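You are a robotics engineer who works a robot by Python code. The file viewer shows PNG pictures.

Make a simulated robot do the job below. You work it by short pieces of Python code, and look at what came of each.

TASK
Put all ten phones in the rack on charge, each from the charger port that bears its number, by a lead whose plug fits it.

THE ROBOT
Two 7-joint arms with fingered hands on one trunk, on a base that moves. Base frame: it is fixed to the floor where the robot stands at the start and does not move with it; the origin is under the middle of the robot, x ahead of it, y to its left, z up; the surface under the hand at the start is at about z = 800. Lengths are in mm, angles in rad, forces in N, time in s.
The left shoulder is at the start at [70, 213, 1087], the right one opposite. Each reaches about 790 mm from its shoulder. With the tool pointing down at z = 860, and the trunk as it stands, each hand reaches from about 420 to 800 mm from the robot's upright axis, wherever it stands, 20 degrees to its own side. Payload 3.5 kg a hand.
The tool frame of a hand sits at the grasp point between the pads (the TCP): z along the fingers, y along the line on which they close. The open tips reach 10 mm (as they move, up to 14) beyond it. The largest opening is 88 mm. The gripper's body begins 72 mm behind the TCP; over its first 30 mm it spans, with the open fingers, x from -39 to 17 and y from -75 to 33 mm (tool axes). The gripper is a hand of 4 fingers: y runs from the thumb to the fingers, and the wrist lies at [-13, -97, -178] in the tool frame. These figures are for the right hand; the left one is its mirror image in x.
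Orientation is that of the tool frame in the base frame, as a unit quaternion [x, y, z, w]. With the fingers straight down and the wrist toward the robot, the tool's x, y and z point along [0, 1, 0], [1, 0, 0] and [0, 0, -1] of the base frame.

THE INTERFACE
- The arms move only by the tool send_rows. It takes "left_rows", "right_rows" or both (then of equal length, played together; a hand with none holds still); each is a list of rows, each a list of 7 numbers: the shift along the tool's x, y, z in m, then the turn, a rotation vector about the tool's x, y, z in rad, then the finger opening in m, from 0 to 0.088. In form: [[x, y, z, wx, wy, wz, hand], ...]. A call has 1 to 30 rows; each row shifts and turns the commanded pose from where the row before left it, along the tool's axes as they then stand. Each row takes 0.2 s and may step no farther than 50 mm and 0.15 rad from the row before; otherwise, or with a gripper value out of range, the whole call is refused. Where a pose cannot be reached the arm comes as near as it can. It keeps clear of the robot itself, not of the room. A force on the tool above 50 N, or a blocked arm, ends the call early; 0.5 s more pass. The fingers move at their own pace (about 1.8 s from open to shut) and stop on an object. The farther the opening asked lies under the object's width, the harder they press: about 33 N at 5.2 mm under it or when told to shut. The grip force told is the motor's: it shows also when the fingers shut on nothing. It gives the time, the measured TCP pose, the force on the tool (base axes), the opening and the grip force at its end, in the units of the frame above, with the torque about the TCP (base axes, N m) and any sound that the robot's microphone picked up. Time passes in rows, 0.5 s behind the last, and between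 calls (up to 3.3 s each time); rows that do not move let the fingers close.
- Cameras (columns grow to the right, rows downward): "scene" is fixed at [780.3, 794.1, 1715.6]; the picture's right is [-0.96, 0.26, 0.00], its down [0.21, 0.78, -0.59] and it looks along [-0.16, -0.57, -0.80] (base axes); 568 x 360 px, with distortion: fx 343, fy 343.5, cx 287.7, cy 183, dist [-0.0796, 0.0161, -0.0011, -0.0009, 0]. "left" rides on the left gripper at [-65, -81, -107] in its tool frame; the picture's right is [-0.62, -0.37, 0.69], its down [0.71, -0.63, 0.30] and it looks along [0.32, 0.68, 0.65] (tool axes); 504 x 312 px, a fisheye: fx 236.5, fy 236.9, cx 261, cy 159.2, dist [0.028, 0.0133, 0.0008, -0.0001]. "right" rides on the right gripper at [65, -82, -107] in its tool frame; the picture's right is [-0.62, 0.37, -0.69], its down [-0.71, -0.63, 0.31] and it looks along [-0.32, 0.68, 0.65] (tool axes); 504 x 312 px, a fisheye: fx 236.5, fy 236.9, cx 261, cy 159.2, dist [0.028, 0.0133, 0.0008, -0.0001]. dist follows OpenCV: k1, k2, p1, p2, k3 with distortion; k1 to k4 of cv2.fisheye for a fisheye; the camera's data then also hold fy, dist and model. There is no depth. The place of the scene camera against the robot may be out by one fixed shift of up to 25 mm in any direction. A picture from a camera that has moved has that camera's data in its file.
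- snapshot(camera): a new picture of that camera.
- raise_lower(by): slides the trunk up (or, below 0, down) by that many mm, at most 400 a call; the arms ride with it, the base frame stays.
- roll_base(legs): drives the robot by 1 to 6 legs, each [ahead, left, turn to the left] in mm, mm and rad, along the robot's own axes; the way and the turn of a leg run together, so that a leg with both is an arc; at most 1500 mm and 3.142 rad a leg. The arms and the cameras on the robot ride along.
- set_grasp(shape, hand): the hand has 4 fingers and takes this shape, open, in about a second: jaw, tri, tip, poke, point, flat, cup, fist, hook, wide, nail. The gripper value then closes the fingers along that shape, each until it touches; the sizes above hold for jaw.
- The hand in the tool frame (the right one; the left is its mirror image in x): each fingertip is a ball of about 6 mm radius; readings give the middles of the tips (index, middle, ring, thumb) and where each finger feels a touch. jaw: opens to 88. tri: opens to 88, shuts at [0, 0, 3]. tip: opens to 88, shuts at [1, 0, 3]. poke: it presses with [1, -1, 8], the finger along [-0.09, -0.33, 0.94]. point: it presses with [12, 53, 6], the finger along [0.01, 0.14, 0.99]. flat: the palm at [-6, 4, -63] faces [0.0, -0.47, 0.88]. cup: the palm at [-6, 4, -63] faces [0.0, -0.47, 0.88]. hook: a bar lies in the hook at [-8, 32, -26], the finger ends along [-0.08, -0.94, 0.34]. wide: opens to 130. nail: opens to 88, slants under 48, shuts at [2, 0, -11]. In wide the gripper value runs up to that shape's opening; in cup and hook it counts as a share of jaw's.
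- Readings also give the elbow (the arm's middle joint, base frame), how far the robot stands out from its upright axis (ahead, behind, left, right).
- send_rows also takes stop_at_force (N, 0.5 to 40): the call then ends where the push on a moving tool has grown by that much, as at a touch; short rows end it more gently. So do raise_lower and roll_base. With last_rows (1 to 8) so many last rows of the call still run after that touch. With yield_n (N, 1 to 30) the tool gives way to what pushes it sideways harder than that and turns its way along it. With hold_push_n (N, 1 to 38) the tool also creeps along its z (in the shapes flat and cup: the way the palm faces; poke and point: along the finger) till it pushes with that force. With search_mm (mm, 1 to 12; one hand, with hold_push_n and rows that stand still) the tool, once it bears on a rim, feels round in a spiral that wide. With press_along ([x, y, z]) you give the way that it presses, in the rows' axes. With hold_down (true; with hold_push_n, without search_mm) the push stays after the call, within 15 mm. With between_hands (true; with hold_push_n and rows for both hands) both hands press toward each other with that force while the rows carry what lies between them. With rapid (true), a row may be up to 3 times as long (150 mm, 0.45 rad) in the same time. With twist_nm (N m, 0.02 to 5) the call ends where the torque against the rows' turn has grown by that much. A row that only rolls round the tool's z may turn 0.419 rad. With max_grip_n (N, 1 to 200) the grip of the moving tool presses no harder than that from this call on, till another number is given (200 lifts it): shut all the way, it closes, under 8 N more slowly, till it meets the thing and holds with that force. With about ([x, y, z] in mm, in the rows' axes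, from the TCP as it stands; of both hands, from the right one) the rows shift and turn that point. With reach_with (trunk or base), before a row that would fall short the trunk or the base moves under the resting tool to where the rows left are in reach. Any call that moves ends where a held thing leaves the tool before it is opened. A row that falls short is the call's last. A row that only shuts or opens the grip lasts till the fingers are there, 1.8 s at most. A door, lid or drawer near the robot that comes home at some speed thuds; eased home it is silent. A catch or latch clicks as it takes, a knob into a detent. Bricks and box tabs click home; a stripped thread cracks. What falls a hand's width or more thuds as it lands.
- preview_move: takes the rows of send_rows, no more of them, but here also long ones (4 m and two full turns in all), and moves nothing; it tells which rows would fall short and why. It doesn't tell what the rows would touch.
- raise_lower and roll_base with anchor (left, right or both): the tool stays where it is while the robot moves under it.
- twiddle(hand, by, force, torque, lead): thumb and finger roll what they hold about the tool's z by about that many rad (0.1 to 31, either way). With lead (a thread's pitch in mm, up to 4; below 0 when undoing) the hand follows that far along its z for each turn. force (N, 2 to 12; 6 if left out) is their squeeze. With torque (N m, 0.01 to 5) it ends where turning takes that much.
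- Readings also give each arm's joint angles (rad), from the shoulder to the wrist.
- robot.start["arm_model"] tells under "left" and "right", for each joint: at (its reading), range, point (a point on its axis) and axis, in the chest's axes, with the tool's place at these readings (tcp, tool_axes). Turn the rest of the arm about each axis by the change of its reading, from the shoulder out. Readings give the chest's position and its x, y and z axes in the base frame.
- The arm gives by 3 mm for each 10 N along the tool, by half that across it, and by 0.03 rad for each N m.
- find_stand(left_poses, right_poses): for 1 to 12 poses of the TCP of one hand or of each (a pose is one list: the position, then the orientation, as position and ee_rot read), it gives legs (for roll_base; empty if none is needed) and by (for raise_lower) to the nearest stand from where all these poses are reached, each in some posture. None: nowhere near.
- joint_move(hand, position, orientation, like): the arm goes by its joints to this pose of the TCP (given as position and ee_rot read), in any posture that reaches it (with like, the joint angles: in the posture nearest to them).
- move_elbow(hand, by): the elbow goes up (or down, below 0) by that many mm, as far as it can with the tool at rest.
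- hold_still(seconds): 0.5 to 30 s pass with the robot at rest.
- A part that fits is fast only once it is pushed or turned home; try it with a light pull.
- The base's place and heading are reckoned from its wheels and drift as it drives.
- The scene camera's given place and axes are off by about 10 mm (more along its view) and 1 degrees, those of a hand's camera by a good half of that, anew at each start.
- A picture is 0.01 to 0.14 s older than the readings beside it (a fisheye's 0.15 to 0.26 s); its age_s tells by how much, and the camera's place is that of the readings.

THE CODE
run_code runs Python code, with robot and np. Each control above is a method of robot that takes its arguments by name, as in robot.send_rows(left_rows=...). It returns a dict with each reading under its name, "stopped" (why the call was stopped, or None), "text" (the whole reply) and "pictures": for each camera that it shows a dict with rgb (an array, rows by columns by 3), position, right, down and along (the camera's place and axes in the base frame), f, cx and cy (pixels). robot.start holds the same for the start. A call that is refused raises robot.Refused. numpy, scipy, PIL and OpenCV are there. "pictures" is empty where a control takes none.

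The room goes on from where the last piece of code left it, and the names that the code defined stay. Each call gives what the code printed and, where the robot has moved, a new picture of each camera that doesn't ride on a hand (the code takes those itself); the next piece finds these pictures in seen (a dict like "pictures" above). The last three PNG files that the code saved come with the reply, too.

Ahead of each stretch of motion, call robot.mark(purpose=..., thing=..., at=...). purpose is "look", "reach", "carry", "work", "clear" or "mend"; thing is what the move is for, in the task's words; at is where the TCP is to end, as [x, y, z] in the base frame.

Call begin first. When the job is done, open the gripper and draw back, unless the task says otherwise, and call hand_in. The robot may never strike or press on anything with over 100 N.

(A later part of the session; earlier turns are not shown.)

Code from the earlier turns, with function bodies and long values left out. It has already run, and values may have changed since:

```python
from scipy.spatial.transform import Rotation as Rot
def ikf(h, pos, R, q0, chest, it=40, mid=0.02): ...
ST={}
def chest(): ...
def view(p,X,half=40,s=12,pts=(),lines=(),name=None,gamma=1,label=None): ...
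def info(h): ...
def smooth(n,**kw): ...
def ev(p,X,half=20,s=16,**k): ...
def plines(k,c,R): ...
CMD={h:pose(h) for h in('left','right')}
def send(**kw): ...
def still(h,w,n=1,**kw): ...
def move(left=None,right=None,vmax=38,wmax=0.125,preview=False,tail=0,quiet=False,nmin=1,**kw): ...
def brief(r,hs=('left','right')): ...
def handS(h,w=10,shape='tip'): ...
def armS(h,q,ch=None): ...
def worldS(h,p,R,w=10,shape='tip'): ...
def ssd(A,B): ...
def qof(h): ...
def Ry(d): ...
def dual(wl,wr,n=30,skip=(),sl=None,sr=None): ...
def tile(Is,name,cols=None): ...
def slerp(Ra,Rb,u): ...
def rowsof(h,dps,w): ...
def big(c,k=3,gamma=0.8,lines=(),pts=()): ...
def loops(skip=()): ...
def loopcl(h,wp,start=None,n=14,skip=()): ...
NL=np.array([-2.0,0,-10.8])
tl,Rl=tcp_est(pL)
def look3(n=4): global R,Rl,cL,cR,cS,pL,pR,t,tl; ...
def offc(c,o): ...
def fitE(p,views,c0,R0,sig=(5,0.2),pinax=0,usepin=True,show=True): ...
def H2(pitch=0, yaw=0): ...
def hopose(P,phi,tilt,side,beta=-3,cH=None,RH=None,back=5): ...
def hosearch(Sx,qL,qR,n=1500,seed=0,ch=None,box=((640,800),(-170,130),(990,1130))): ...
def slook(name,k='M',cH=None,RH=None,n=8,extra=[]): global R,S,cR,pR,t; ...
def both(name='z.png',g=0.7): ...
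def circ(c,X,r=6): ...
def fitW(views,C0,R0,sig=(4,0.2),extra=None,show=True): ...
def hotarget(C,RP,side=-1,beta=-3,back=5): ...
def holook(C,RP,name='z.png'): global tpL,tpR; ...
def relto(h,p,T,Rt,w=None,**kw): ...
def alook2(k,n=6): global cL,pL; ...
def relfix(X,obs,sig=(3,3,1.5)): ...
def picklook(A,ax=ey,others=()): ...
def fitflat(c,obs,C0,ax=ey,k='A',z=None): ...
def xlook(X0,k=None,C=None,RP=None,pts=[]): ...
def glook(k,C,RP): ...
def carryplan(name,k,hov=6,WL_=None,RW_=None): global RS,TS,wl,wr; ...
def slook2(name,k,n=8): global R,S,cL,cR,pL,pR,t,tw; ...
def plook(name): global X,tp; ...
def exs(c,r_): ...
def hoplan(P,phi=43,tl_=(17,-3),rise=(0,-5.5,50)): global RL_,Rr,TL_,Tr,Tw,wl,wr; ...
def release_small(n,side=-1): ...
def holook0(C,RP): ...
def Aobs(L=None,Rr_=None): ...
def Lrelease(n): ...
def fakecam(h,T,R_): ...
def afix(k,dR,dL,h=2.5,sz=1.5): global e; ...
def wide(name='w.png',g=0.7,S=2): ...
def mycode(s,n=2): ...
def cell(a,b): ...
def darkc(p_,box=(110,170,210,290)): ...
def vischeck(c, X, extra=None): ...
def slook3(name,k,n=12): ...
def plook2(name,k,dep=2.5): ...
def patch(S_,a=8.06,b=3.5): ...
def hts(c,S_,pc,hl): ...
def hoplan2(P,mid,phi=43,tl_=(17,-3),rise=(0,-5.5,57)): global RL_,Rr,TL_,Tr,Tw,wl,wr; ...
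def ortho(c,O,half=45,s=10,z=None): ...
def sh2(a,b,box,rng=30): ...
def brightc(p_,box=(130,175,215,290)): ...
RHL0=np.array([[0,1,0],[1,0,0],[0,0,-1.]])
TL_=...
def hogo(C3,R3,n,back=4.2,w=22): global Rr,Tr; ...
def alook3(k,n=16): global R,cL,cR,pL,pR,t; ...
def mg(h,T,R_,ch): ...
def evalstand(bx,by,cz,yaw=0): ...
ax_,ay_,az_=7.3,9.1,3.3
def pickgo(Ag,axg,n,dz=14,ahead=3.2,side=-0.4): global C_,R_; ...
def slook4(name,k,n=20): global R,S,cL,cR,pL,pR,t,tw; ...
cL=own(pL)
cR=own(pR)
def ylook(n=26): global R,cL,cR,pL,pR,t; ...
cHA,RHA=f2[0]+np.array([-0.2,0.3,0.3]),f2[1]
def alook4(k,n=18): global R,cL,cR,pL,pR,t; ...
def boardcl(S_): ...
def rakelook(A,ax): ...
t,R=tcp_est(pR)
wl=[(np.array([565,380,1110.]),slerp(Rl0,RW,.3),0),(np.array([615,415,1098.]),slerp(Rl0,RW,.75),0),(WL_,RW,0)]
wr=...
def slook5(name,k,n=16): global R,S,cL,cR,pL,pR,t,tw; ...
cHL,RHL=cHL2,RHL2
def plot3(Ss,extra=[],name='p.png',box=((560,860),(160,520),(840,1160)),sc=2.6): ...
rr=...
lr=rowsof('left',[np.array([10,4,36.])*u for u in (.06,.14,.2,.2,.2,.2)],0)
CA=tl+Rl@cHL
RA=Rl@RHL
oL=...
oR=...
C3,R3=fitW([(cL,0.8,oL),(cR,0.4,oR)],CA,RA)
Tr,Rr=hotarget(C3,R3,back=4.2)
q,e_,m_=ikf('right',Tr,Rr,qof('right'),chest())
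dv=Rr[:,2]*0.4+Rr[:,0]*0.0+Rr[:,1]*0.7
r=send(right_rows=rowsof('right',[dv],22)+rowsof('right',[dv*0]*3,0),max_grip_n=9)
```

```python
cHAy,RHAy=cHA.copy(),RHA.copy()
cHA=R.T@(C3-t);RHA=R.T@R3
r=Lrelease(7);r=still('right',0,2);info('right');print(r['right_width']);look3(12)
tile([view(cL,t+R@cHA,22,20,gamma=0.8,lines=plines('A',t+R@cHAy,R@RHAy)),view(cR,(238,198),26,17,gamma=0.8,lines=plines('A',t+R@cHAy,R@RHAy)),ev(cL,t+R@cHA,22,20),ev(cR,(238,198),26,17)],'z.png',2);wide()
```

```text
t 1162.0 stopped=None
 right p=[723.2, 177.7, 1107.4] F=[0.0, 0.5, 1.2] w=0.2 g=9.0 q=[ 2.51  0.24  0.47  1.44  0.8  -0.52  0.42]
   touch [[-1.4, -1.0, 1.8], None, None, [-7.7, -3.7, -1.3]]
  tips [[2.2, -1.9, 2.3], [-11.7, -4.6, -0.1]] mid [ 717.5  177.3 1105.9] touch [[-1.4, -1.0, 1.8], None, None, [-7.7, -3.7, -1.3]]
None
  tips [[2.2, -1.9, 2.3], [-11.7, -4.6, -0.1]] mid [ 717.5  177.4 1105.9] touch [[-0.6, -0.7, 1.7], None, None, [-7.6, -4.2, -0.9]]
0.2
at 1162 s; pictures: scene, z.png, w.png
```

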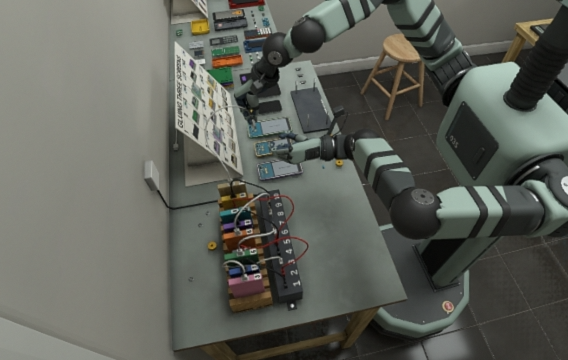

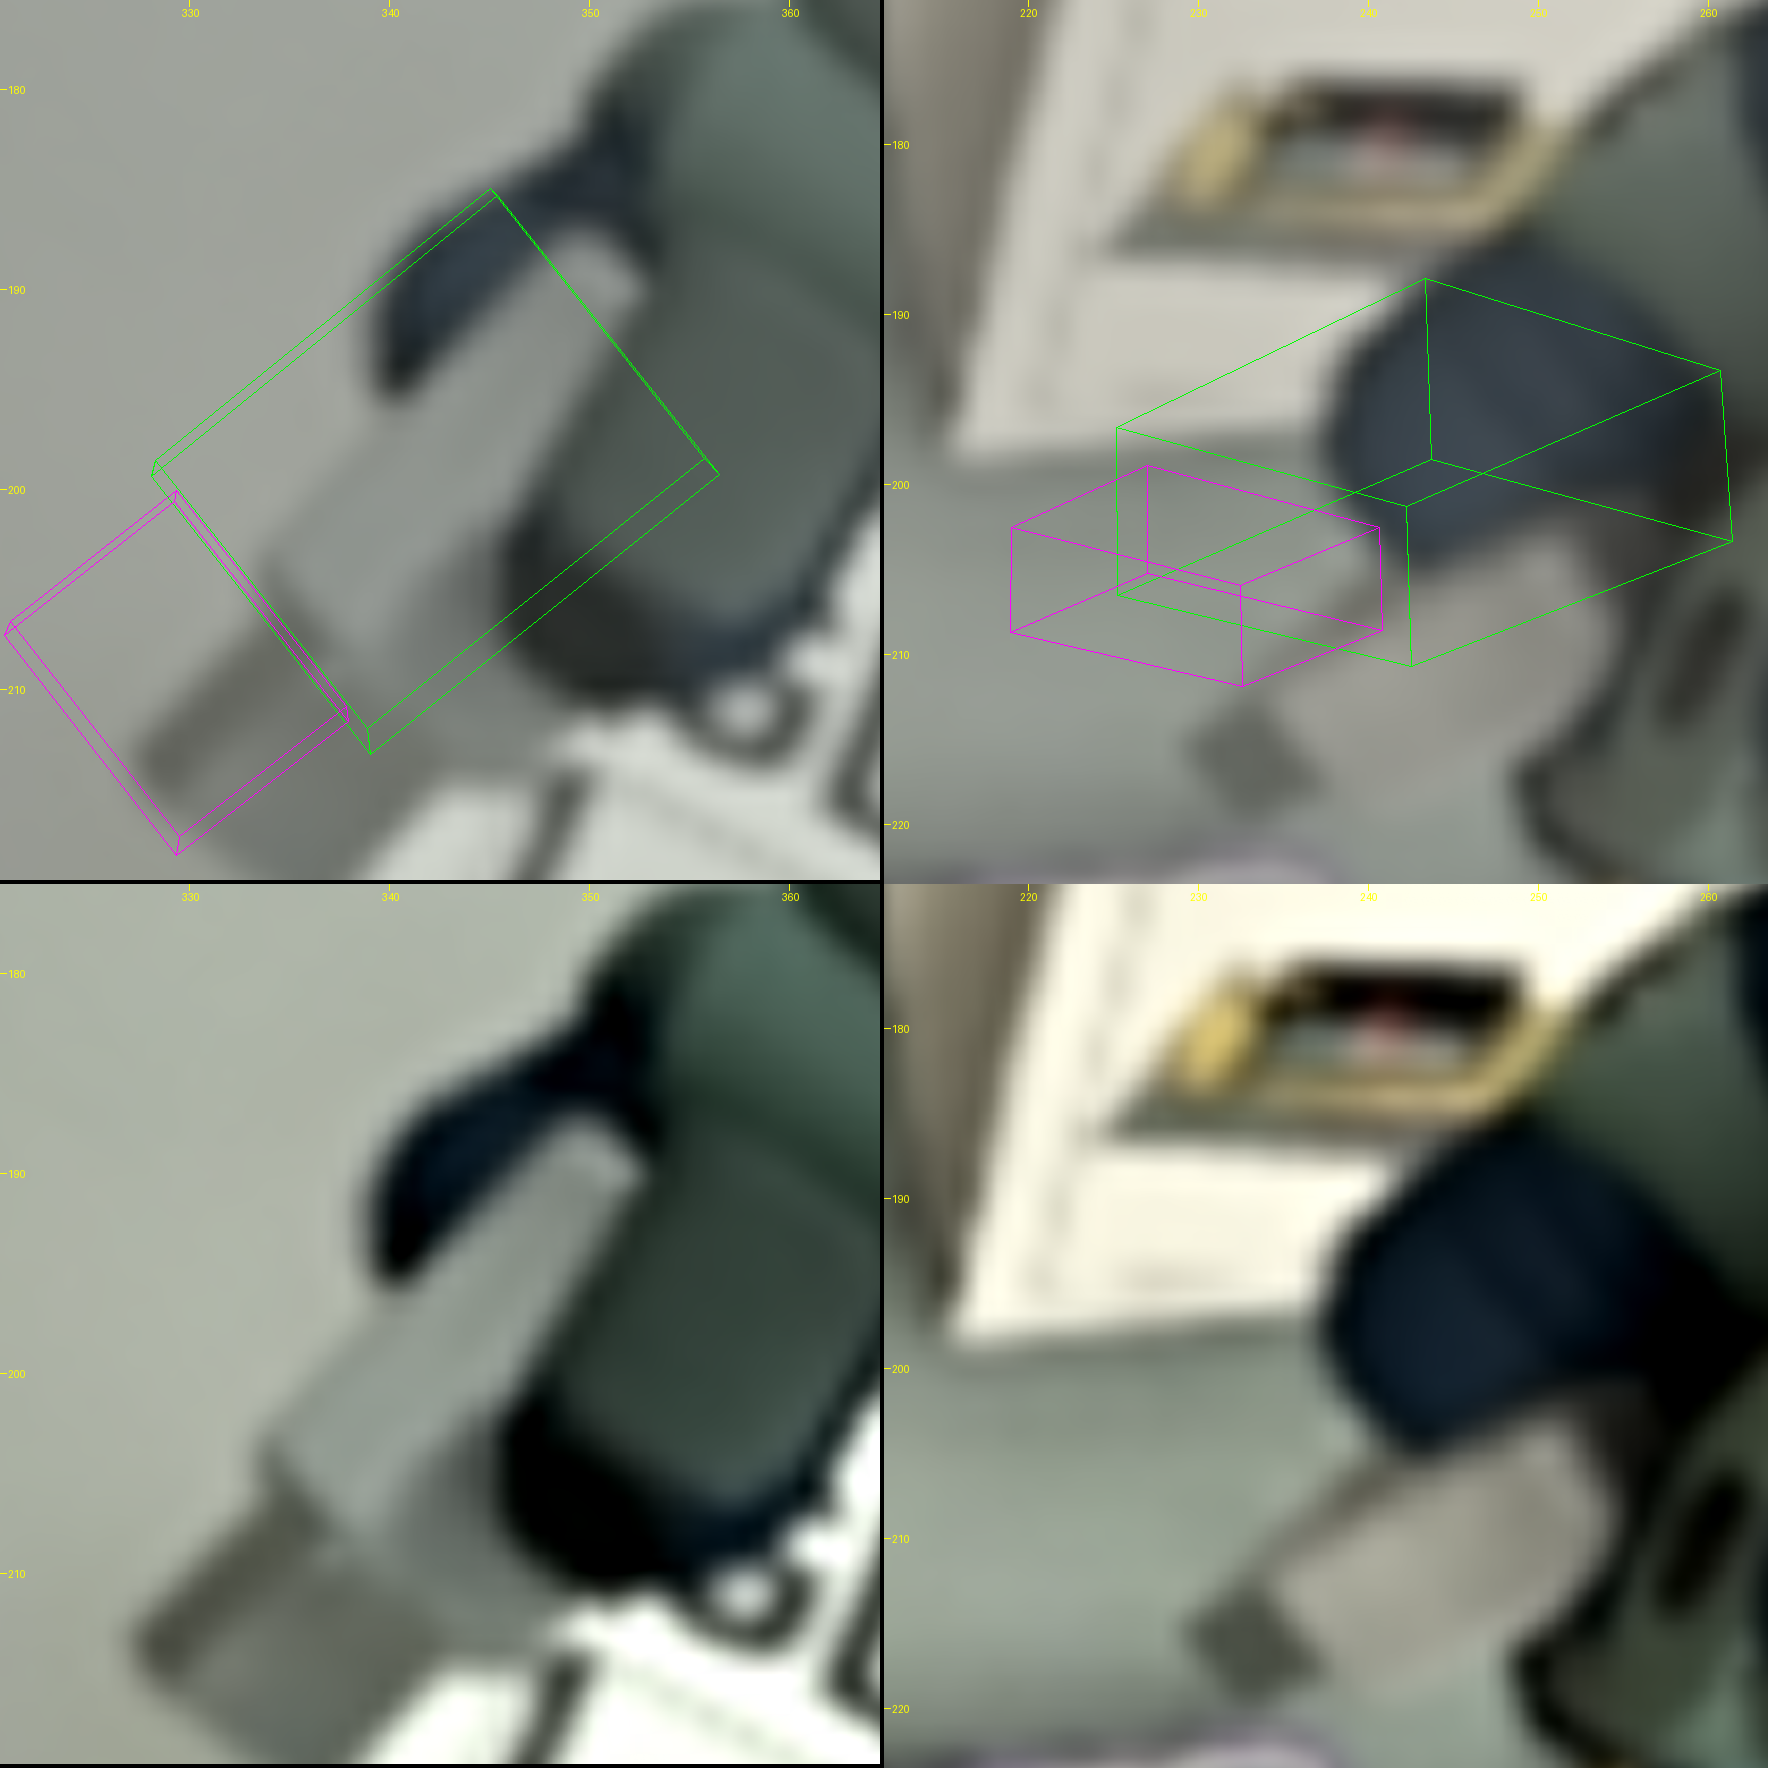

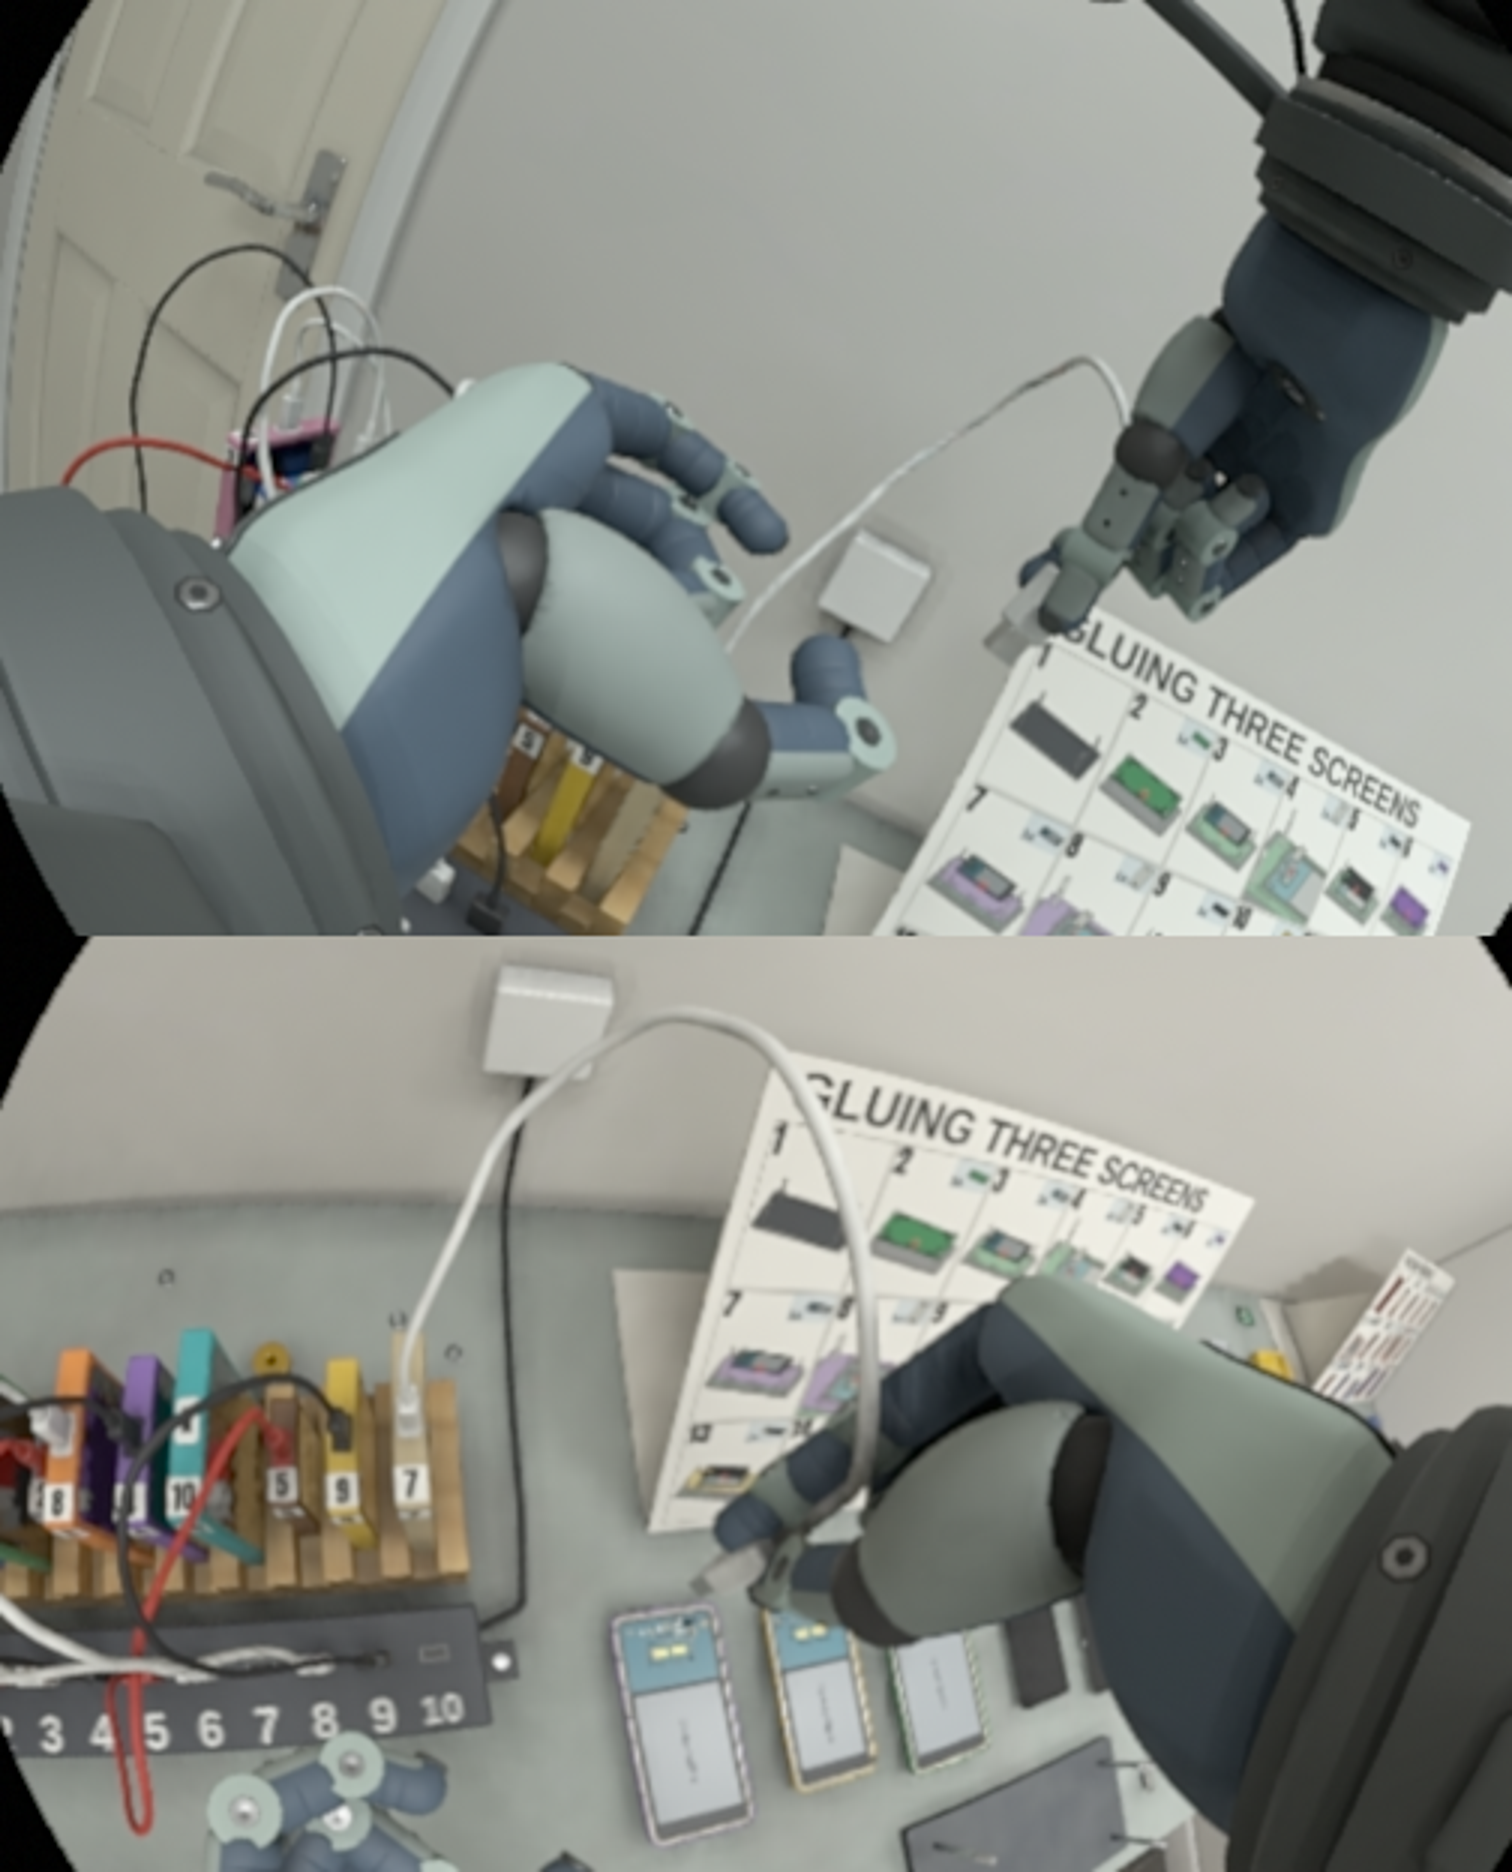

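```python
look3(12)
tile([ev(cL,(340,205),22,20),ev(cR,(243,208),20,22)],'s.png',2)
oR=[((ax_,ay_,az_),(241.3,219.5)),((ax_,ay_,-az_),(234.3,212.7)),((ax_,-ay_,-az_),(251.5,203.5)),((ax_,-ay_,az_),(256,210)),((6,18.5,2.25),(233.7,219.7)),((6,18.5,-2.25),(229.3,215.3))]
oL=[((ax_,ay_,-az_),(333.3,203.7)),((ax_,ay_,az_),(338.3,208.5)),((ax_,-ay_,-az_),(349.3,186.7)),((6,18.5,-2.25),(327,213.3)),((-ax_,ay_,az_),(348,214.5))]
R0_=R@RHA@Rot.from_rotvec([0,1.0,0]).as_matrix();R0b=R@RHA@Rot.from_rotvec([0,-1.0,0]).as_matrix()
print(R.T@R0_,R.T@R0b)
R0_=R0_ if (R.T@R0_)[0,2]<0 else R0b
C4,R4=fitW([(cR,0.3,oR),(cL,0.8,oL)],t+R@np.array([-4,-3,6.]),R0_,sig=(8,0.4));print(R.T@(C4-t),R.T@R4,C4,R4)
print([(R4.T@(t+R@np.array(ST['right_fingertips'][i])-C4)).round(1) for i in(0,3)])
tile([ev(cL,(340,205),22,20,lines=plines('A',C4,R4)),ev(cR,(243,208),22,20,lines=plines('A',C4,R4))],'z.png',2)
```

```text
[[ 0.54 -0.05  0.84]
 [ 0.84 -0.   -0.54]
 [ 0.03  1.    0.04]] [[ 0.54 -0.05 -0.84]
 [-0.84 -0.   -0.54]
 [ 0.03  1.   -0.04]]
res [-0.4 -0.4  0.3 -1.1 -1.5 -0.5  0.9  1.3  0.2  0.7  0.4  0.2  0.8 -0.2  0.1 -0.4 -0.   0.6  0.7 -0.2 -1.4  0.2] offs [ 0.  -0.  -0.5 -0. ] 
 d(local) [-2.  -2.2  0.6] rot(local) [  7.8 -18.7   1.3]
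[-5.54 -1.62  3.74] [[ 0.24 -0.18 -0.95]
 [-0.97 -0.03 -0.24]
 [ 0.01  0.98 -0.18]] [ 718.13  176.98 1103.08] [[-0.48 -0.13 -0.87]
 [ 0.83  0.23 -0.5 ]
 [ 0.27 -0.96 -0.01]]
[array([ 2.1, -2.8, -7. ]), array([ 1.4, -2.6,  7.3])]
at 1162 s; pictures: s.png, z.png
```

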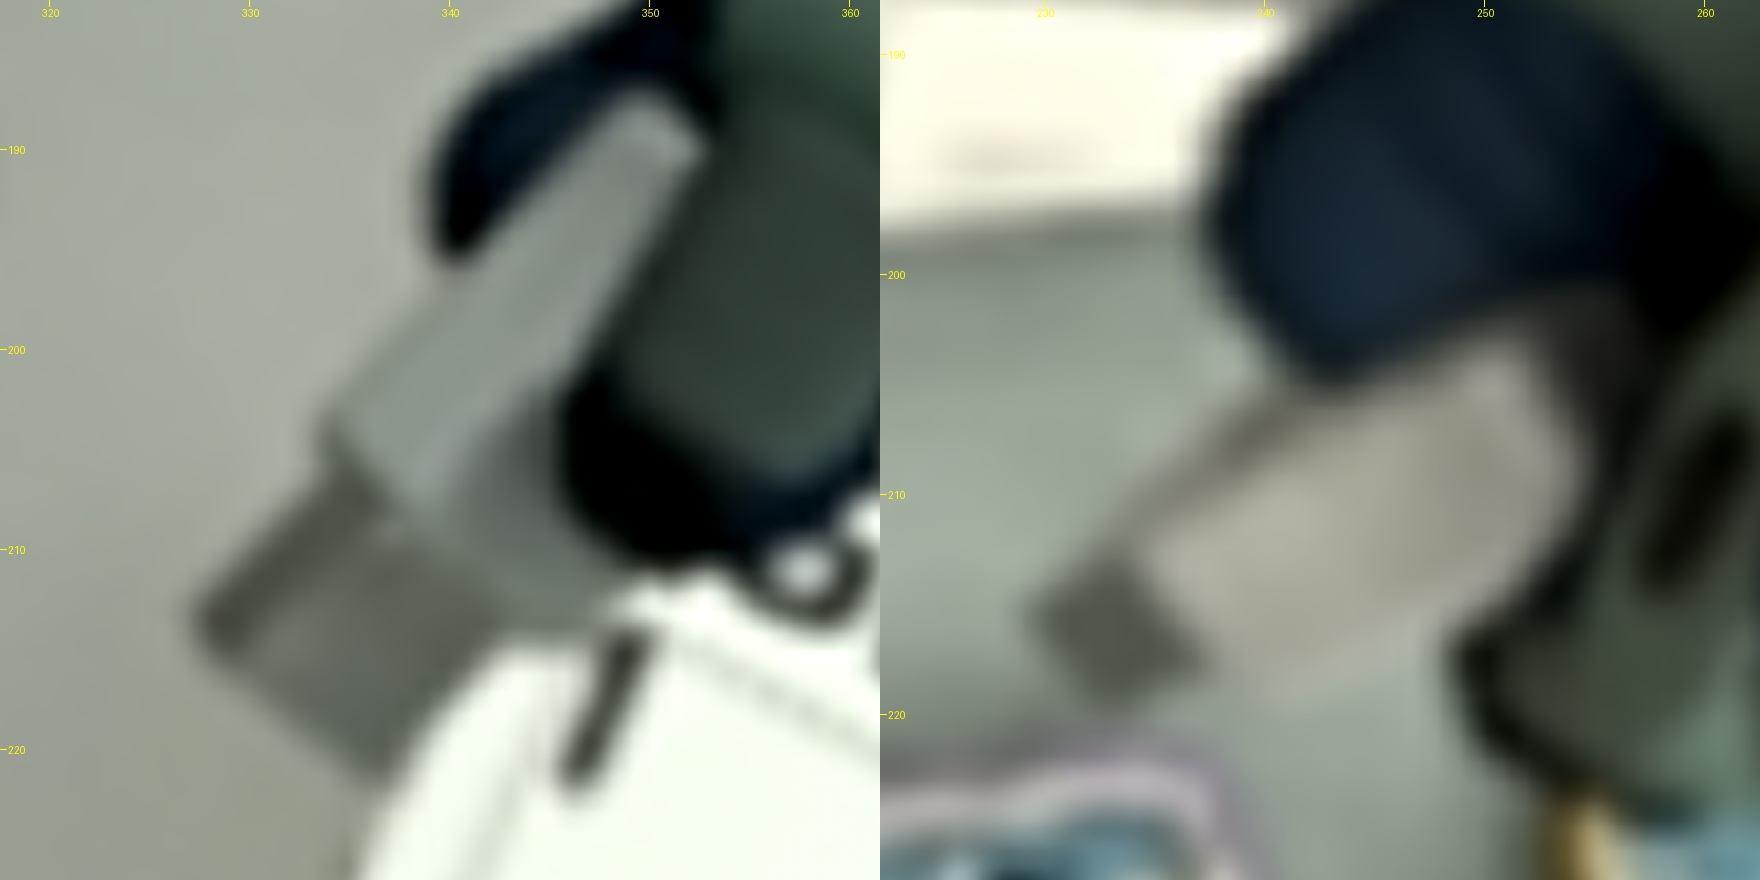

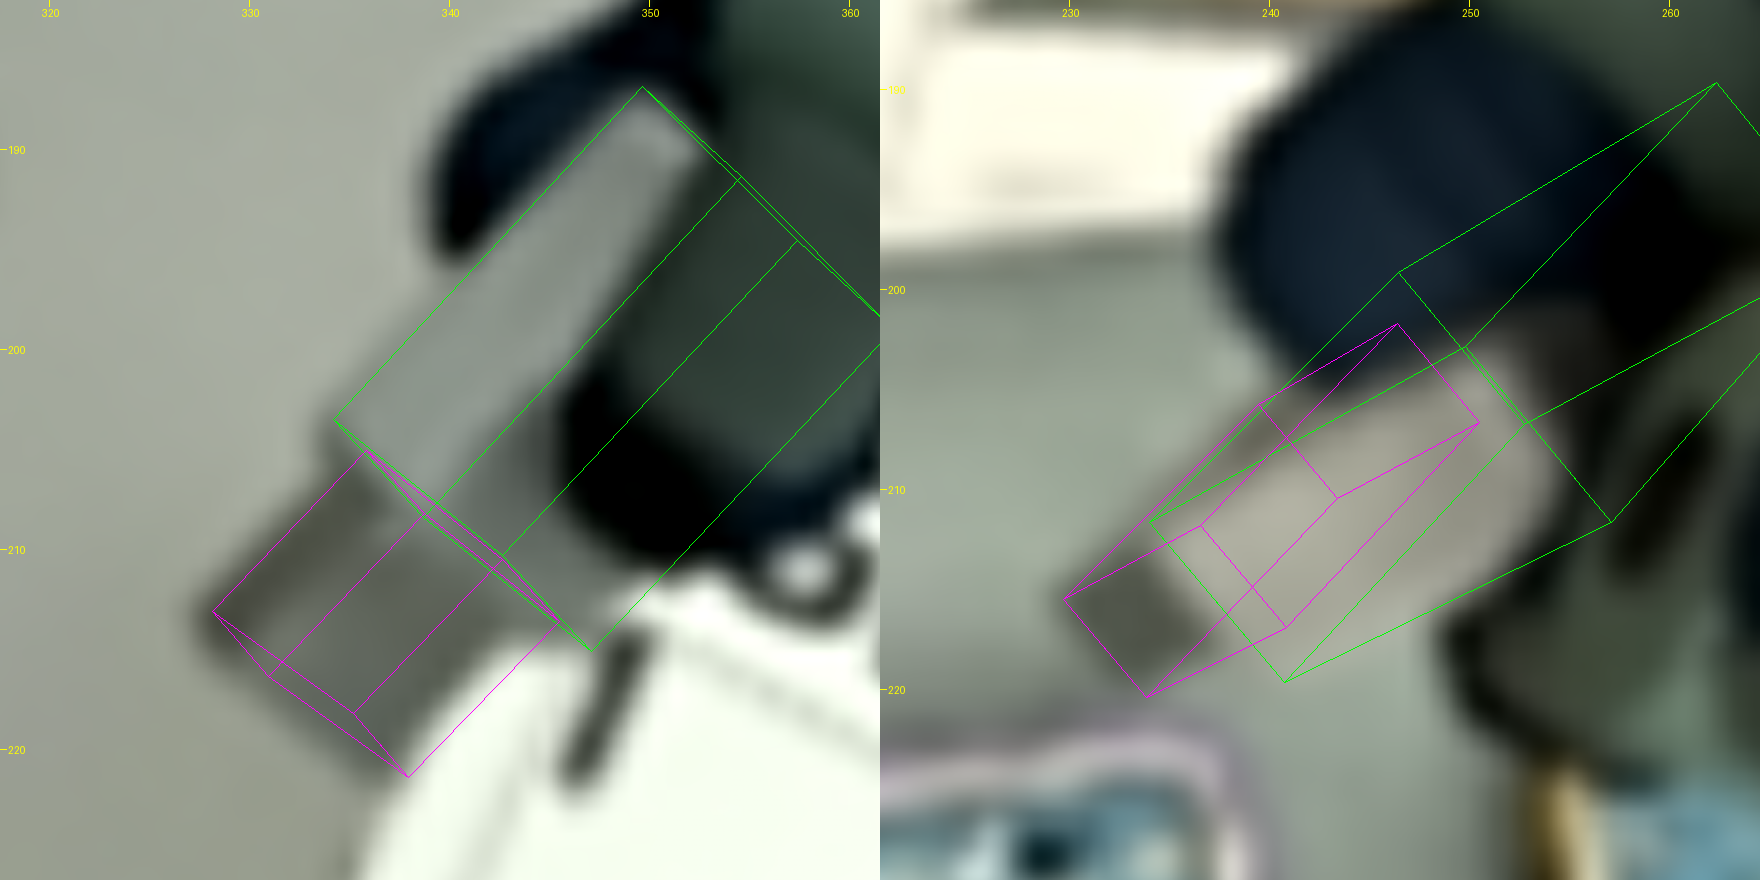

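```python
cR4=R.T@(C4-t);RR4=R.T@R4
def plugpose(P,head,tilt=(0,0)):
    # plug pointing down, its -z (index side) normal heading 'head'
    h=np.radians(head);z=-np.array([np.cos(h),np.sin(h),0]);y=np.array([0,0,-1.]);RP=np.stack([np.cross(y,z),y,z],1)
    return np.array(P,float),Rot.from_rotvec(np.radians([tilt[0],tilt[1],0])).as_matrix()@RP
cLn=np.array([-5.9,-1.1,-9.0])
def Lfor(C,RP):
    RL_=RP@RHL0.T;return C-RL_@cLn,RL_
print(RHL0,NL,RHL0.T@(NL-cLn))
best=[]
for P in [(700,220,1100),(680,260,1090),(660,290,1090),(660,250,1060),(690,300,1120),(640,260,1030),(660,220,1040)]:
  for head in (10,0,-10,-20,-30):
    for tilt in ((0,0),(13,-3),(10,-12),(0,-15),(20,-10)):
        C,RP=plugpose(P,head,tilt);Rr_=RP@RR4.T;Tr_=C-Rr_@cR4;TL_,RL_=Lfor(C,RP);Te,Re=hotarget(C,RP,back=3.5)
        q1,e1,m1=ikf('right',Tr_,Rr_,qof('right'),chest());q2,e2,m2=ikf('left',TL_,RL_,qof('left'),chest());q3,e3,m3=ikf('right',Te,Re,q1,chest())
        if max(e1,e2,e3)>0.5: continue
        SL=np.vstack([worldS('left',TL_,RL_,14,'nail'),armS('left',q2)]);SR=np.vstack([worldS('right',Tr_,Rr_,0),armS('right',q1)]);SE=np.vstack([worldS('right',Te,Re,20),armS('right',q3)])
        best.append((round(min(m1,m2,m3),2),P,head,tilt,round(m1,2),round(m2,2),round(m3,2),round(ssd(SL,SR),1),round(ssd(SL,SE),1),round(ssd(armS('left',q2),armS('right',q1))),round(ssd(SL,loops())),round(ssd(SR,loops()))))
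best.sort(key=lambda x:-x[0])
for b in best[:40]: print(b)
```

```text
[[ 0.  1.  0.]
 [ 1.  0.  0.]
 [ 0.  0. -1.]] [ -2.    0.  -10.8] [1.1 3.9 1.8]
(np.float64(0.2), (680, 260, 1090), -30, (20, -10), np.float64(0.27), np.float64(0.2), np.float64(0.35), np.float64(-1.1), np.float64(3.8), 131, 70, 96)
(np.float64(0.16), (660, 250, 1060), -30, (13, -3), np.float64(0.16), np.float64(0.16), np.float64(0.35), np.float64(-1.1), np.float64(3.8), 131, 69, 102)
(np.float64(0.14), (660, 250, 1060), -30, (20, -10), np.float64(0.35), np.float64(0.14), np.float64(0.35), np.float64(-1.1), np.float64(3.8), 131, 66, 102)
(np.float64(0.13), (700, 220, 1100), -30, (20, -10), np.float64(0.3), np.float64(0.13), np.float64(0.35), np.float64(-1.1), np.float64(3.8), 131, 87, 121)
(np.float64(0.13), (660, 250, 1060), -30, (10, -12), np.float64(0.21), np.float64(0.13), np.float64(0.35), np.float64(-1.1), np.float64(3.8), 113, 62, 102)
(np.float64(0.12), (660, 220, 1040), -30, (13, -3), np.float64(0.25), np.float64(0.12), np.float64(0.36), np.float64(-1.1), np.float64(3.8), 131, 84, 118)
(np.float64(0.11), (680, 260, 1090), -30, (10, -12), np.float64(0.11), np.float64(0.19), np.float64(0.35), np.float64(-1.1), np.float64(3.8), 114, 63, 95)
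(np.float64(0.11), (660, 290, 1090), -30, (20, -10), np.float64(0.24), np.float64(0.11), np.float64(0.35), np.float64(-1.1), np.float64(3.8), 131, 70, 93)
(np.float64(0.1), (700, 220, 1100), -30, (10, -12), np.float64(0.16), np.float64(0.1), np.float64(0.35), np.float64(-1.1), np.float64(3.8), 130, 83, 120)
(np.float64(0.1), (640, 260, 1030), -30, (13, -3), np.float64(0.21), np.float64(0.1), np.float64(0.38), np.float64(-1.1), np.float64(3.8), 125, 66, 92)
(np.float64(0.09), (680, 260, 1090), -20, (13, -3), np.float64(0.14), np.float64(0.09), np.float64(0.35), np.float64(-1.1), np.float64(3.8), 131, 77, 95)
(np.float64(0.08), (690, 300, 1120), -30, (20, -10), np.float64(0.08), np.float64(0.21), np.float64(0.35), np.float64(-1.1), np.float64(3.8), 127, 75, 90)
(np.float64(0.08), (660, 220, 1040), -30, (20, -10), np.float64(0.35), np.float64(0.08), np.float64(0.39), np.float64(-1.1), np.float64(3.8), 131, 81, 120)
(np.float64(0.07), (680, 260, 1090), -20, (10, -12), np.float64(0.19), np.float64(0.07), np.float64(0.35), np.float64(-1.1), np.float64(3.8), 120, 69, 95)
(np.float64(0.07), (680, 260, 1090), -20, (20, -10), np.float64(0.35), np.float64(0.07), np.float64(0.35), np.float64(-1.1), np.float64(3.8), 131, 74, 96)
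(np.float64(0.07), (660, 290, 1090), -30, (10, -12), np.float64(0.07), np.float64(0.1), np.float64(0.35), np.float64(-1.1), np.float64(3.8), 102, 64, 93)
(np.float64(0.07), (690, 300, 1120), -20, (20, -10), np.float64(0.19), np.float64(0.07), np.float64(0.35), np.float64(-1.1), np.float64(3.8), 131, 77, 90)
(np.float64(0.07), (640, 260, 1030), -30, (20, -10), np.float64(0.35), np.float64(0.07), np.float64(0.37), np.float64(-1.1), np.float64(3.8), 122, 63, 93)
(np.float64(0.06), (700, 220, 1100), -30, (13, -3), np.float64(0.06), np.float64(0.16), np.float64(0.36), np.float64(-1.1), np.float64(3.8), 115, 90, 120)
(np.float64(0.06), (660, 250, 1060), -30, (0, -15), np.float64(0.06), np.float64(0.12), np.float64(0.35), np.float64(-1.1), np.float64(3.8), 75, 61, 102)
(np.float64(0.06), (640, 260, 1030), -30, (10, -12), np.float64(0.24), np.float64(0.06), np.float64(0.35), np.float64(-1.1), np.float64(3.8), 103, 61, 92)
(np.float64(0.05), (640, 260, 1030), -30, (0, -15), np.float64(0.07), np.float64(0.05), np.float64(0.36), np.float64(-1.1), np.float64(3.8), 62, 62, 91)
(np.float64(0.05), (660, 220, 1040), -30, (10, -12), np.float64(0.3), np.float64(0.05), np.float64(0.35), np.float64(-1.1), np.float64(3.8), 123, 81, 119)
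(np.float64(0.04), (680, 260, 1090), -20, (0, -15), np.float64(0.04), np.float64(0.07), np.float64(0.35), np.float64(-1.1), np.float64(3.8), 86, 65, 95)
(np.float64(0.04), (660, 250, 1060), -20, (13, -3), np.float64(0.25), np.float64(0.04), np.float64(0.35), np.float64(-1.1), np.float64(3.8), 129, 77, 101)
(np.float64(0.03), (700, 220, 1100), -20, (13, -3), np.float64(0.18), np.float64(0.03), np.float64(0.35), np.float64(-1.1), np.float64(3.8), 131, 98, 119)
(np.float64(0.03), (700, 220, 1100), -30, (0, -15), np.float64(0.03), np.float64(0.06), np.float64(0.34), np.float64(-1.1), np.float64(3.8), 101, 80, 120)
(np.float64(0.03), (680, 260, 1090), -30, (13, -3), np.float64(0.03), np.float64(0.21), np.float64(0.35), np.float64(-1.1), np.float64(3.8), 116, 71, 95)
(np.float64(0.03), (660, 250, 1060), -20, (10, -12), np.float64(0.27), np.float64(0.03), np.float64(0.35), np.float64(-1.1), np.float64(3.8), 112, 71, 102)
(np.float64(0.03), (660, 250, 1060), -20, (0, -15), np.float64(0.12), np.float64(0.03), np.float64(0.35), np.float64(-1.1), np.float64(3.8), 81, 70, 101)
(np.float64(0.03), (660, 250, 1060), -20, (20, -10), np.float64(0.35), np.float64(0.03), np.float64(0.38), np.float64(-1.1), np.float64(3.8), 125, 73, 102)
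(np.float64(0.02), (690, 300, 1120), -20, (10, -12), np.float64(0.02), np.float64(0.06), np.float64(0.35), np.float64(-1.1), np.float64(3.8), 109, 73, 90)
at 1162 s; pictures: none, as the robot has not moved
```

```python
S0=worldS('right',np.zeros(3),np.eye(3),0);print(S0[S0[:,2]>-62].round(1))
print(ST['right_fingertips'],ST['left_fingertips'],ST['left_width'])
```

```text
[[  7.   27.  -58.    7.5]
 [  7.   26.8 -51.    7.4]
 [  7.   26.5 -44.    7.2]
 [  7.   26.2 -37.    7.1]
 [  7.   26.  -30.    7. ]
 [  7.   26.  -30.    7. ]
 [  5.5  21.5 -21.    6.8]
 [  4.   17.  -12.    6.5]
 [  4.   17.  -12.    6.5]
 [  2.5  11.5  -4.5   6.2]
 [  1.    6.    3.    6. ]
 [ -7.5  25.  -58.    7. ]
 [ -7.5  22.  -51.    6.9]
 [ -7.5  19.  -44.    6.8]
 [ -7.5  16.  -37.    6.6]
 [ -7.5  13.  -30.    6.5]
 [ -7.5  13.  -30.    6.5]
 [ -7.5   5.5 -35.    6.2]
 [ -7.5  -2.  -40.    6. ]
 [ -7.5  -2.  -40.    6. ]
 [ -7.5  -3.  -52.    6. ]
 [-22.   25.  -58.    7. ]
 [-22.   22.  -51.    6.9]
 [-22.   19.  -44.    6.8]
 [-22.   16.  -37.    6.6]
 [-22.   13.  -30.    6.5]
 [-22.   13.  -30.    6.5]
 [-22.    5.5 -35.    6.2]
 [-22.   -2.  -40.    6. ]
 [-22.   -2.  -40.    6. ]
 [-22.   -3.  -52.    6. ]
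 [  0.   -6.    3.    6. ]
 [  0.5 -10.5  -5.5   6.5]
 [  1.  -15.  -14.    7. ]
 [  1.  -15.  -14.    7. ]
 [  1.3 -19.3 -22.    7.7]
 [  1.7 -23.7 -30.    8.3]
 [  2.  -28.  -38.    9. ]
 [  2.  -28.  -38.   11. ]
 [  2.2 -29.2 -45.8  11.5]
 [  2.3 -30.3 -53.7  12. ]
 [  2.5 -31.5 -61.5  12.5]]
[[2.2, -1.9, 2.3], [-6.7, -2.1, -48.7], [-21.1, -3.5, -56.0], [-11.7, -4.6, -0.1]] [[-1.7, 18.5, -9.6], [6.6, -3.0, -39.8], [20.4, -5.4, -45.9], [-0.4, -20.2, -12.4]] 26.2
at 1162 s; pictures: none, as the robot has not moved
```

```python
def scis(T,R_):
    S=handS('right',0,'tip').copy()
    for i,s in enumerate(S):
        if s[2]>-62 and s[0]>-1:
            u=(s[2]+62)/65
            if s[1]>0: S[i,:3]+=u*np.array([1.2,-7.9,-0.7])
            else: S[i,:3]+=u*np.array([-11.7,1.4,-3])
    S[:,:3]=S[:,:3]@R_.T+T;return S
C5,RP5=plugpose((680,260,1090),-30,(20,-10));Rr5=RP5@RR4.T;Tr5=C5-Rr5@cR4
for py_,pz_ in ((4,2),(5,2),(5,1),(5.5,1.5),(6,1.5)):
  for pit in (0,12):
    RL5=Rot.from_rotvec(RP5[:,0]*np.radians(pit)).as_matrix()@RP5@RHL0.T;TL5=C5+RP5@np.array([0,py_,pz_])-RL5@np.array([-2,-1,-10.5])
    print(py_,pz_,pit,[round(ssd(worldS('left',TL5-b*RL5[:,2]+dx*RL5[:,0],RL5,w,'nail'),scis(Tr5,Rr5)),1) for b,dx,w in((0,0,12),(0,0,24),(6,0,24),(12,0,24),(20,0,24),(12,4,24),(20,8,24))],ikf('left',TL5,RL5,qof('left'),chest())[1:],(RP5.T@RL5[:,2]).round(2))
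print(Tr5,Rr5,TL5)
```

```text
4 2 0 [np.float64(2.1), np.float64(7.1), np.float64(6.7), np.float64(8.1), np.float64(7.2), np.float64(10.0), np.float64(11.5)] (np.float64(4.764346674119284e-13), np.float64(0.19665157754486562)) [-0.  0. -1.]
4 2 12 [np.float64(3.7), np.float64(8.3), np.float64(7.4), np.float64(8.3), np.float64(6.6), np.float64(9.9), np.float64(10.6)] (np.float64(6.437376017007709e-13), np.float64(0.1837751372316605)) [-0.    0.21 -0.98]
5 2 0 [np.float64(2.7), np.float64(7.6), np.float64(7.1), np.float64(8.5), np.float64(7.6), np.float64(10.5), np.float64(12.1)] (np.float64(2.5579538487363607e-13), np.float64(0.1968174166944261)) [-0.  0. -1.]
5 2 12 [np.float64(4.4), np.float64(8.9), np.float64(7.9), np.float64(8.7), np.float64(7.0), np.float64(10.4), np.float64(11.3)] (np.float64(3.6063106393980667e-13), np.float64(0.18418366188545354)) [-0.    0.21 -0.98]
5 1 0 [np.float64(3.0), np.float64(7.8), np.float64(7.1), np.float64(8.1), np.float64(7.6), np.float64(10.2), np.float64(12.1)] (np.float64(3.240573463185507e-13), np.float64(0.2002367692613729)) [-0.  0. -1.]
5 1 12 [np.float64(4.7), np.float64(9.1), np.float64(7.8), np.float64(8.4), np.float64(7.0), np.float64(10.6), np.float64(11.2)] (np.float64(6.057559143626781e-13), np.float64(0.18747716796962477)) [-0.    0.21 -0.98]
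5.5 1.5 0 [np.float64(3.2), np.float64(7.9), np.float64(7.3), np.float64(8.5), np.float64(7.8), np.float64(10.6), np.float64(12.5)] (np.float64(4.715349184333792e-13), np.float64(0.19860946039431737)) [-0.  0. -1.]
5.5 1.5 12 [np.float64(4.9), np.float64(9.3), np.float64(8.1), np.float64(8.8), np.float64(7.2), np.float64(10.9), np.float64(11.5)] (np.float64(4.971768613738705e-13), np.float64(0.1860336896280541)) [-0.    0.21 -0.98]
6 1.5 0 [np.float64(3.5), np.float64(8.2), np.float64(7.6), np.float64(8.8), np.float64(8.0), np.float64(10.9), np.float64(12.8)] (np.float64(3.650834679167795e-13), np.float64(0.19869517816899296)) [-0.  0. -1.]
6 1.5 12 [np.float64(5.2), np.float64(9.5), np.float64(8.4), np.float64(9.0), np.float64(7.4), np.float64(11.1), np.float64(11.9)] (np.float64(9.202008512012342e-13), np.float64(0.18623972690893886)) [-0.    0.21 -0.98]
[ 683.38  255.69 1094.16] [[ 0.91 -0.25  0.33]
 [-0.34 -0.91  0.25]
 [ 0.24 -0.34 -0.91]] [ 689.44  260.11 1080.81]
at 1162 s; pictures: none, as the robot has not moved
```

```python
def Lgrab(C,RP,py_=4.5,pz_=1.3):
    RL_=RP@RHL0.T;return C+RP@np.array([0,py_,pz_])-RL_@np.array([-2,-1,-10.5]),RL_
TL5,RL5=Lgrab(C5,RP5);Lpre=TL5-45*RL5[:,2]+12*RL5[:,0]
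p0,R0=CMD['right'];pl0,Rl0=CMD['left'];print(pl0,Lpre)
wr=[((p0+Tr5)/2+[6,-8,4],slerp(R0,Rr5,.5),0),(Tr5,Rr5,0)]
wl=[((pl0+Lpre)/2+[-12,8,0],slerp(Rl0,RL5,.5),25),(Lpre,RL5,24)]
T=dual(wl,wr);print(loopcl('left',wl),loopcl('right',wr))
print(T['right'][::5,:7].round(2),T['left'][::10,:7].round(2))
tx=move(left=wl,right=wr,preview=True,nmin=12)
```

```text
[ 679.12  235.23 1087.82] [ 652.54  284.85 1074.09]
mutual 32 at 30; dist [75. 77. 79. 80. 82. 84. 77. 69. 62. 54. 47.]
  left clear 139.0 ('Ptan', 0.0) ikerr 2.9 margin 0.02 [ 1.46 -0.06  1.38  1.68  0.75  1.99  0.58]
  right clear 138.7 ('board', 0.0) ikerr 0.0 margin 0.15 [ 2.37 -0.09  0.64  1.21  1.32 -0.81  1.32]
[78, 77, 77, 78, 78, 78, 79, 79, 78, 77, 77, 75, 74, 73] [146, 142, 139, 135, 132, 129, 126, 122, 118, 113, 108, 104, 99, 96]
[[ 2.5   0.23  0.47  1.42  0.8  -0.52  0.42]
 [ 2.49  0.19  0.5   1.42  0.89 -0.54  0.59]
 [ 2.47  0.14  0.53  1.39  0.98 -0.57  0.75]
 [ 2.45  0.09  0.56  1.36  1.06 -0.62  0.9 ]
 [ 2.43  0.03  0.59  1.32  1.15 -0.67  1.05]
 [ 2.4  -0.03  0.62  1.27  1.24 -0.73  1.19]
 [ 2.37 -0.09  0.64  1.21  1.32 -0.81  1.32]] [[ 1.67 -0.05  1.35  1.65  0.71  1.49  0.71]
 [ 1.56 -0.03  1.41  1.71  0.76  1.71  0.65]
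 [ 1.5  -0.03  1.41  1.72  0.76  1.88  0.6 ]
 [ 1.46 -0.06  1.38  1.68  0.75  1.99  0.58]]
12 every row is in reach
left fingertips at the last pose, as now bent (base frame): [[652.0, 305.0, 1084.0], [617.0, 305.0, 1068.0], [613.0, 311.0, 1054.0], [632.0, 275.0, 1069.0]]
right fingertips at the last pose, as now bent (base frame): [[686.0, 258.0, 1093.0], [661.0, 248.0, 1137.0], [647.0, 253.0, 1140.0], [674.0, 265.0, 1093.0]]
at 1162 s; pictures: scene
```

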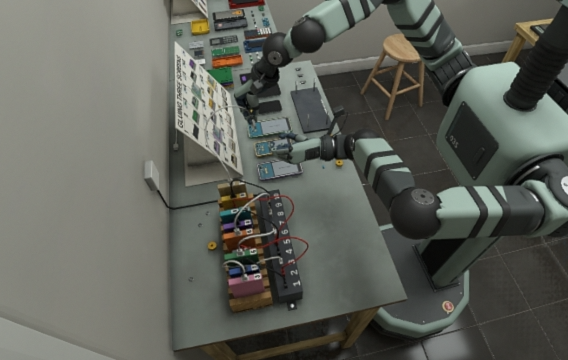

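```python
C5,RP5=plugpose((690,262,1090),-33,(20,-10));Rr5=RP5@RR4.T;Tr5=C5-Rr5@cR4
TL5,RL5=Lgrab(C5,RP5);Lpre=TL5-36*RL5[:,2]+10*RL5[:,0]
wr=[((p0+Tr5)/2+[8,-8,4],slerp(R0,Rr5,.5),0),(Tr5,Rr5,0)]
wl=[((pl0+Lpre)/2+[-10,10,0],slerp(Rl0,RL5,.5),25),(Lpre,RL5,24)]
T=dual(wl,wr);tx=move(left=wl,right=wr,preview=True,nmin=12)
assert T['left'][:,7].max()<1 and T['right'][:,7].max()<1
robot.mark(purpose='mend',thing='large plug of the lead for phone 7: it rolled in the pinch, the left hand steadies it',at=Tr5.round().tolist())
r=smooth(12,left=wl,right=wr,tail=3);print(r.get('heard'));info('right')
look3(6);C5e=t+R@cR4;RP5e=R@RR4
tile([ev(cL,C5e,24,19,lines=plines('A',C5e,RP5e)),ev(cR,(243,208),22,20,lines=plines('A',C5e,RP5e)),big(cL,2),big(cR,2)],'z.png',2)
```

```text
mutual 23 at 30; dist [75. 76. 77. 79. 80. 82. 73. 64. 55. 47. 38.]
  left clear 139.0 ('Ptan', 0.0) ikerr 0.0 margin 0.13 [ 1.53 -0.05  1.34  1.65  0.75  1.88  0.63]
  right clear 134.7 ('Ptan', 0.7) ikerr 0.0 margin 0.11 [ 2.32 -0.16  0.56  1.06  1.35 -0.91  1.26]
12 every row is in reach
left fingertips at the last pose, as now bent (base frame): [[671.0, 302.0, 1087.0], [637.0, 305.0, 1071.0], [632.0, 311.0, 1058.0], [650.0, 274.0, 1071.0]]
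right fingertips at the last pose, as now bent (base frame): [[697.0, 260.0, 1093.0], [672.0, 251.0, 1138.0], [658.0, 256.0, 1140.0], [684.0, 267.0, 1093.0]]
t 1166.7 stopped=None
 left p=[669.6, 283.0, 1079.1] F=[0.03, -0.26, 0.0] w=25.0 g=0.1 q=[ 1.54 -0.05  1.33  1.66  0.74  1.88  0.62]
 right p=[694.0, 259.6, 1094.2] F=[0.07, -0.01, -0.18] w=0.2 g=9.0 q=[ 2.38 -0.18  0.48  1.16  1.19 -0.96  1.39]
   touch [[-0.5, -1.0, 1.4], None, None, [-7.1, -3.7, -1.4]]
  err left [-1.1  0.2  2.8] [ 0.3 -0.  -0.4]
  err right [0.8 2.1 0.1] [-0.4 -0.1  0.1]
None
  tips [[2.2, -1.9, 2.3], [-11.2, -3.8, -0.3]] mid [ 691.2  264.1 1093.3] touch [[-0.5, -1.0, 1.4], None, None, [-7.1, -3.7, -1.4]]
at 1167 s; pictures: scene, z.png
```

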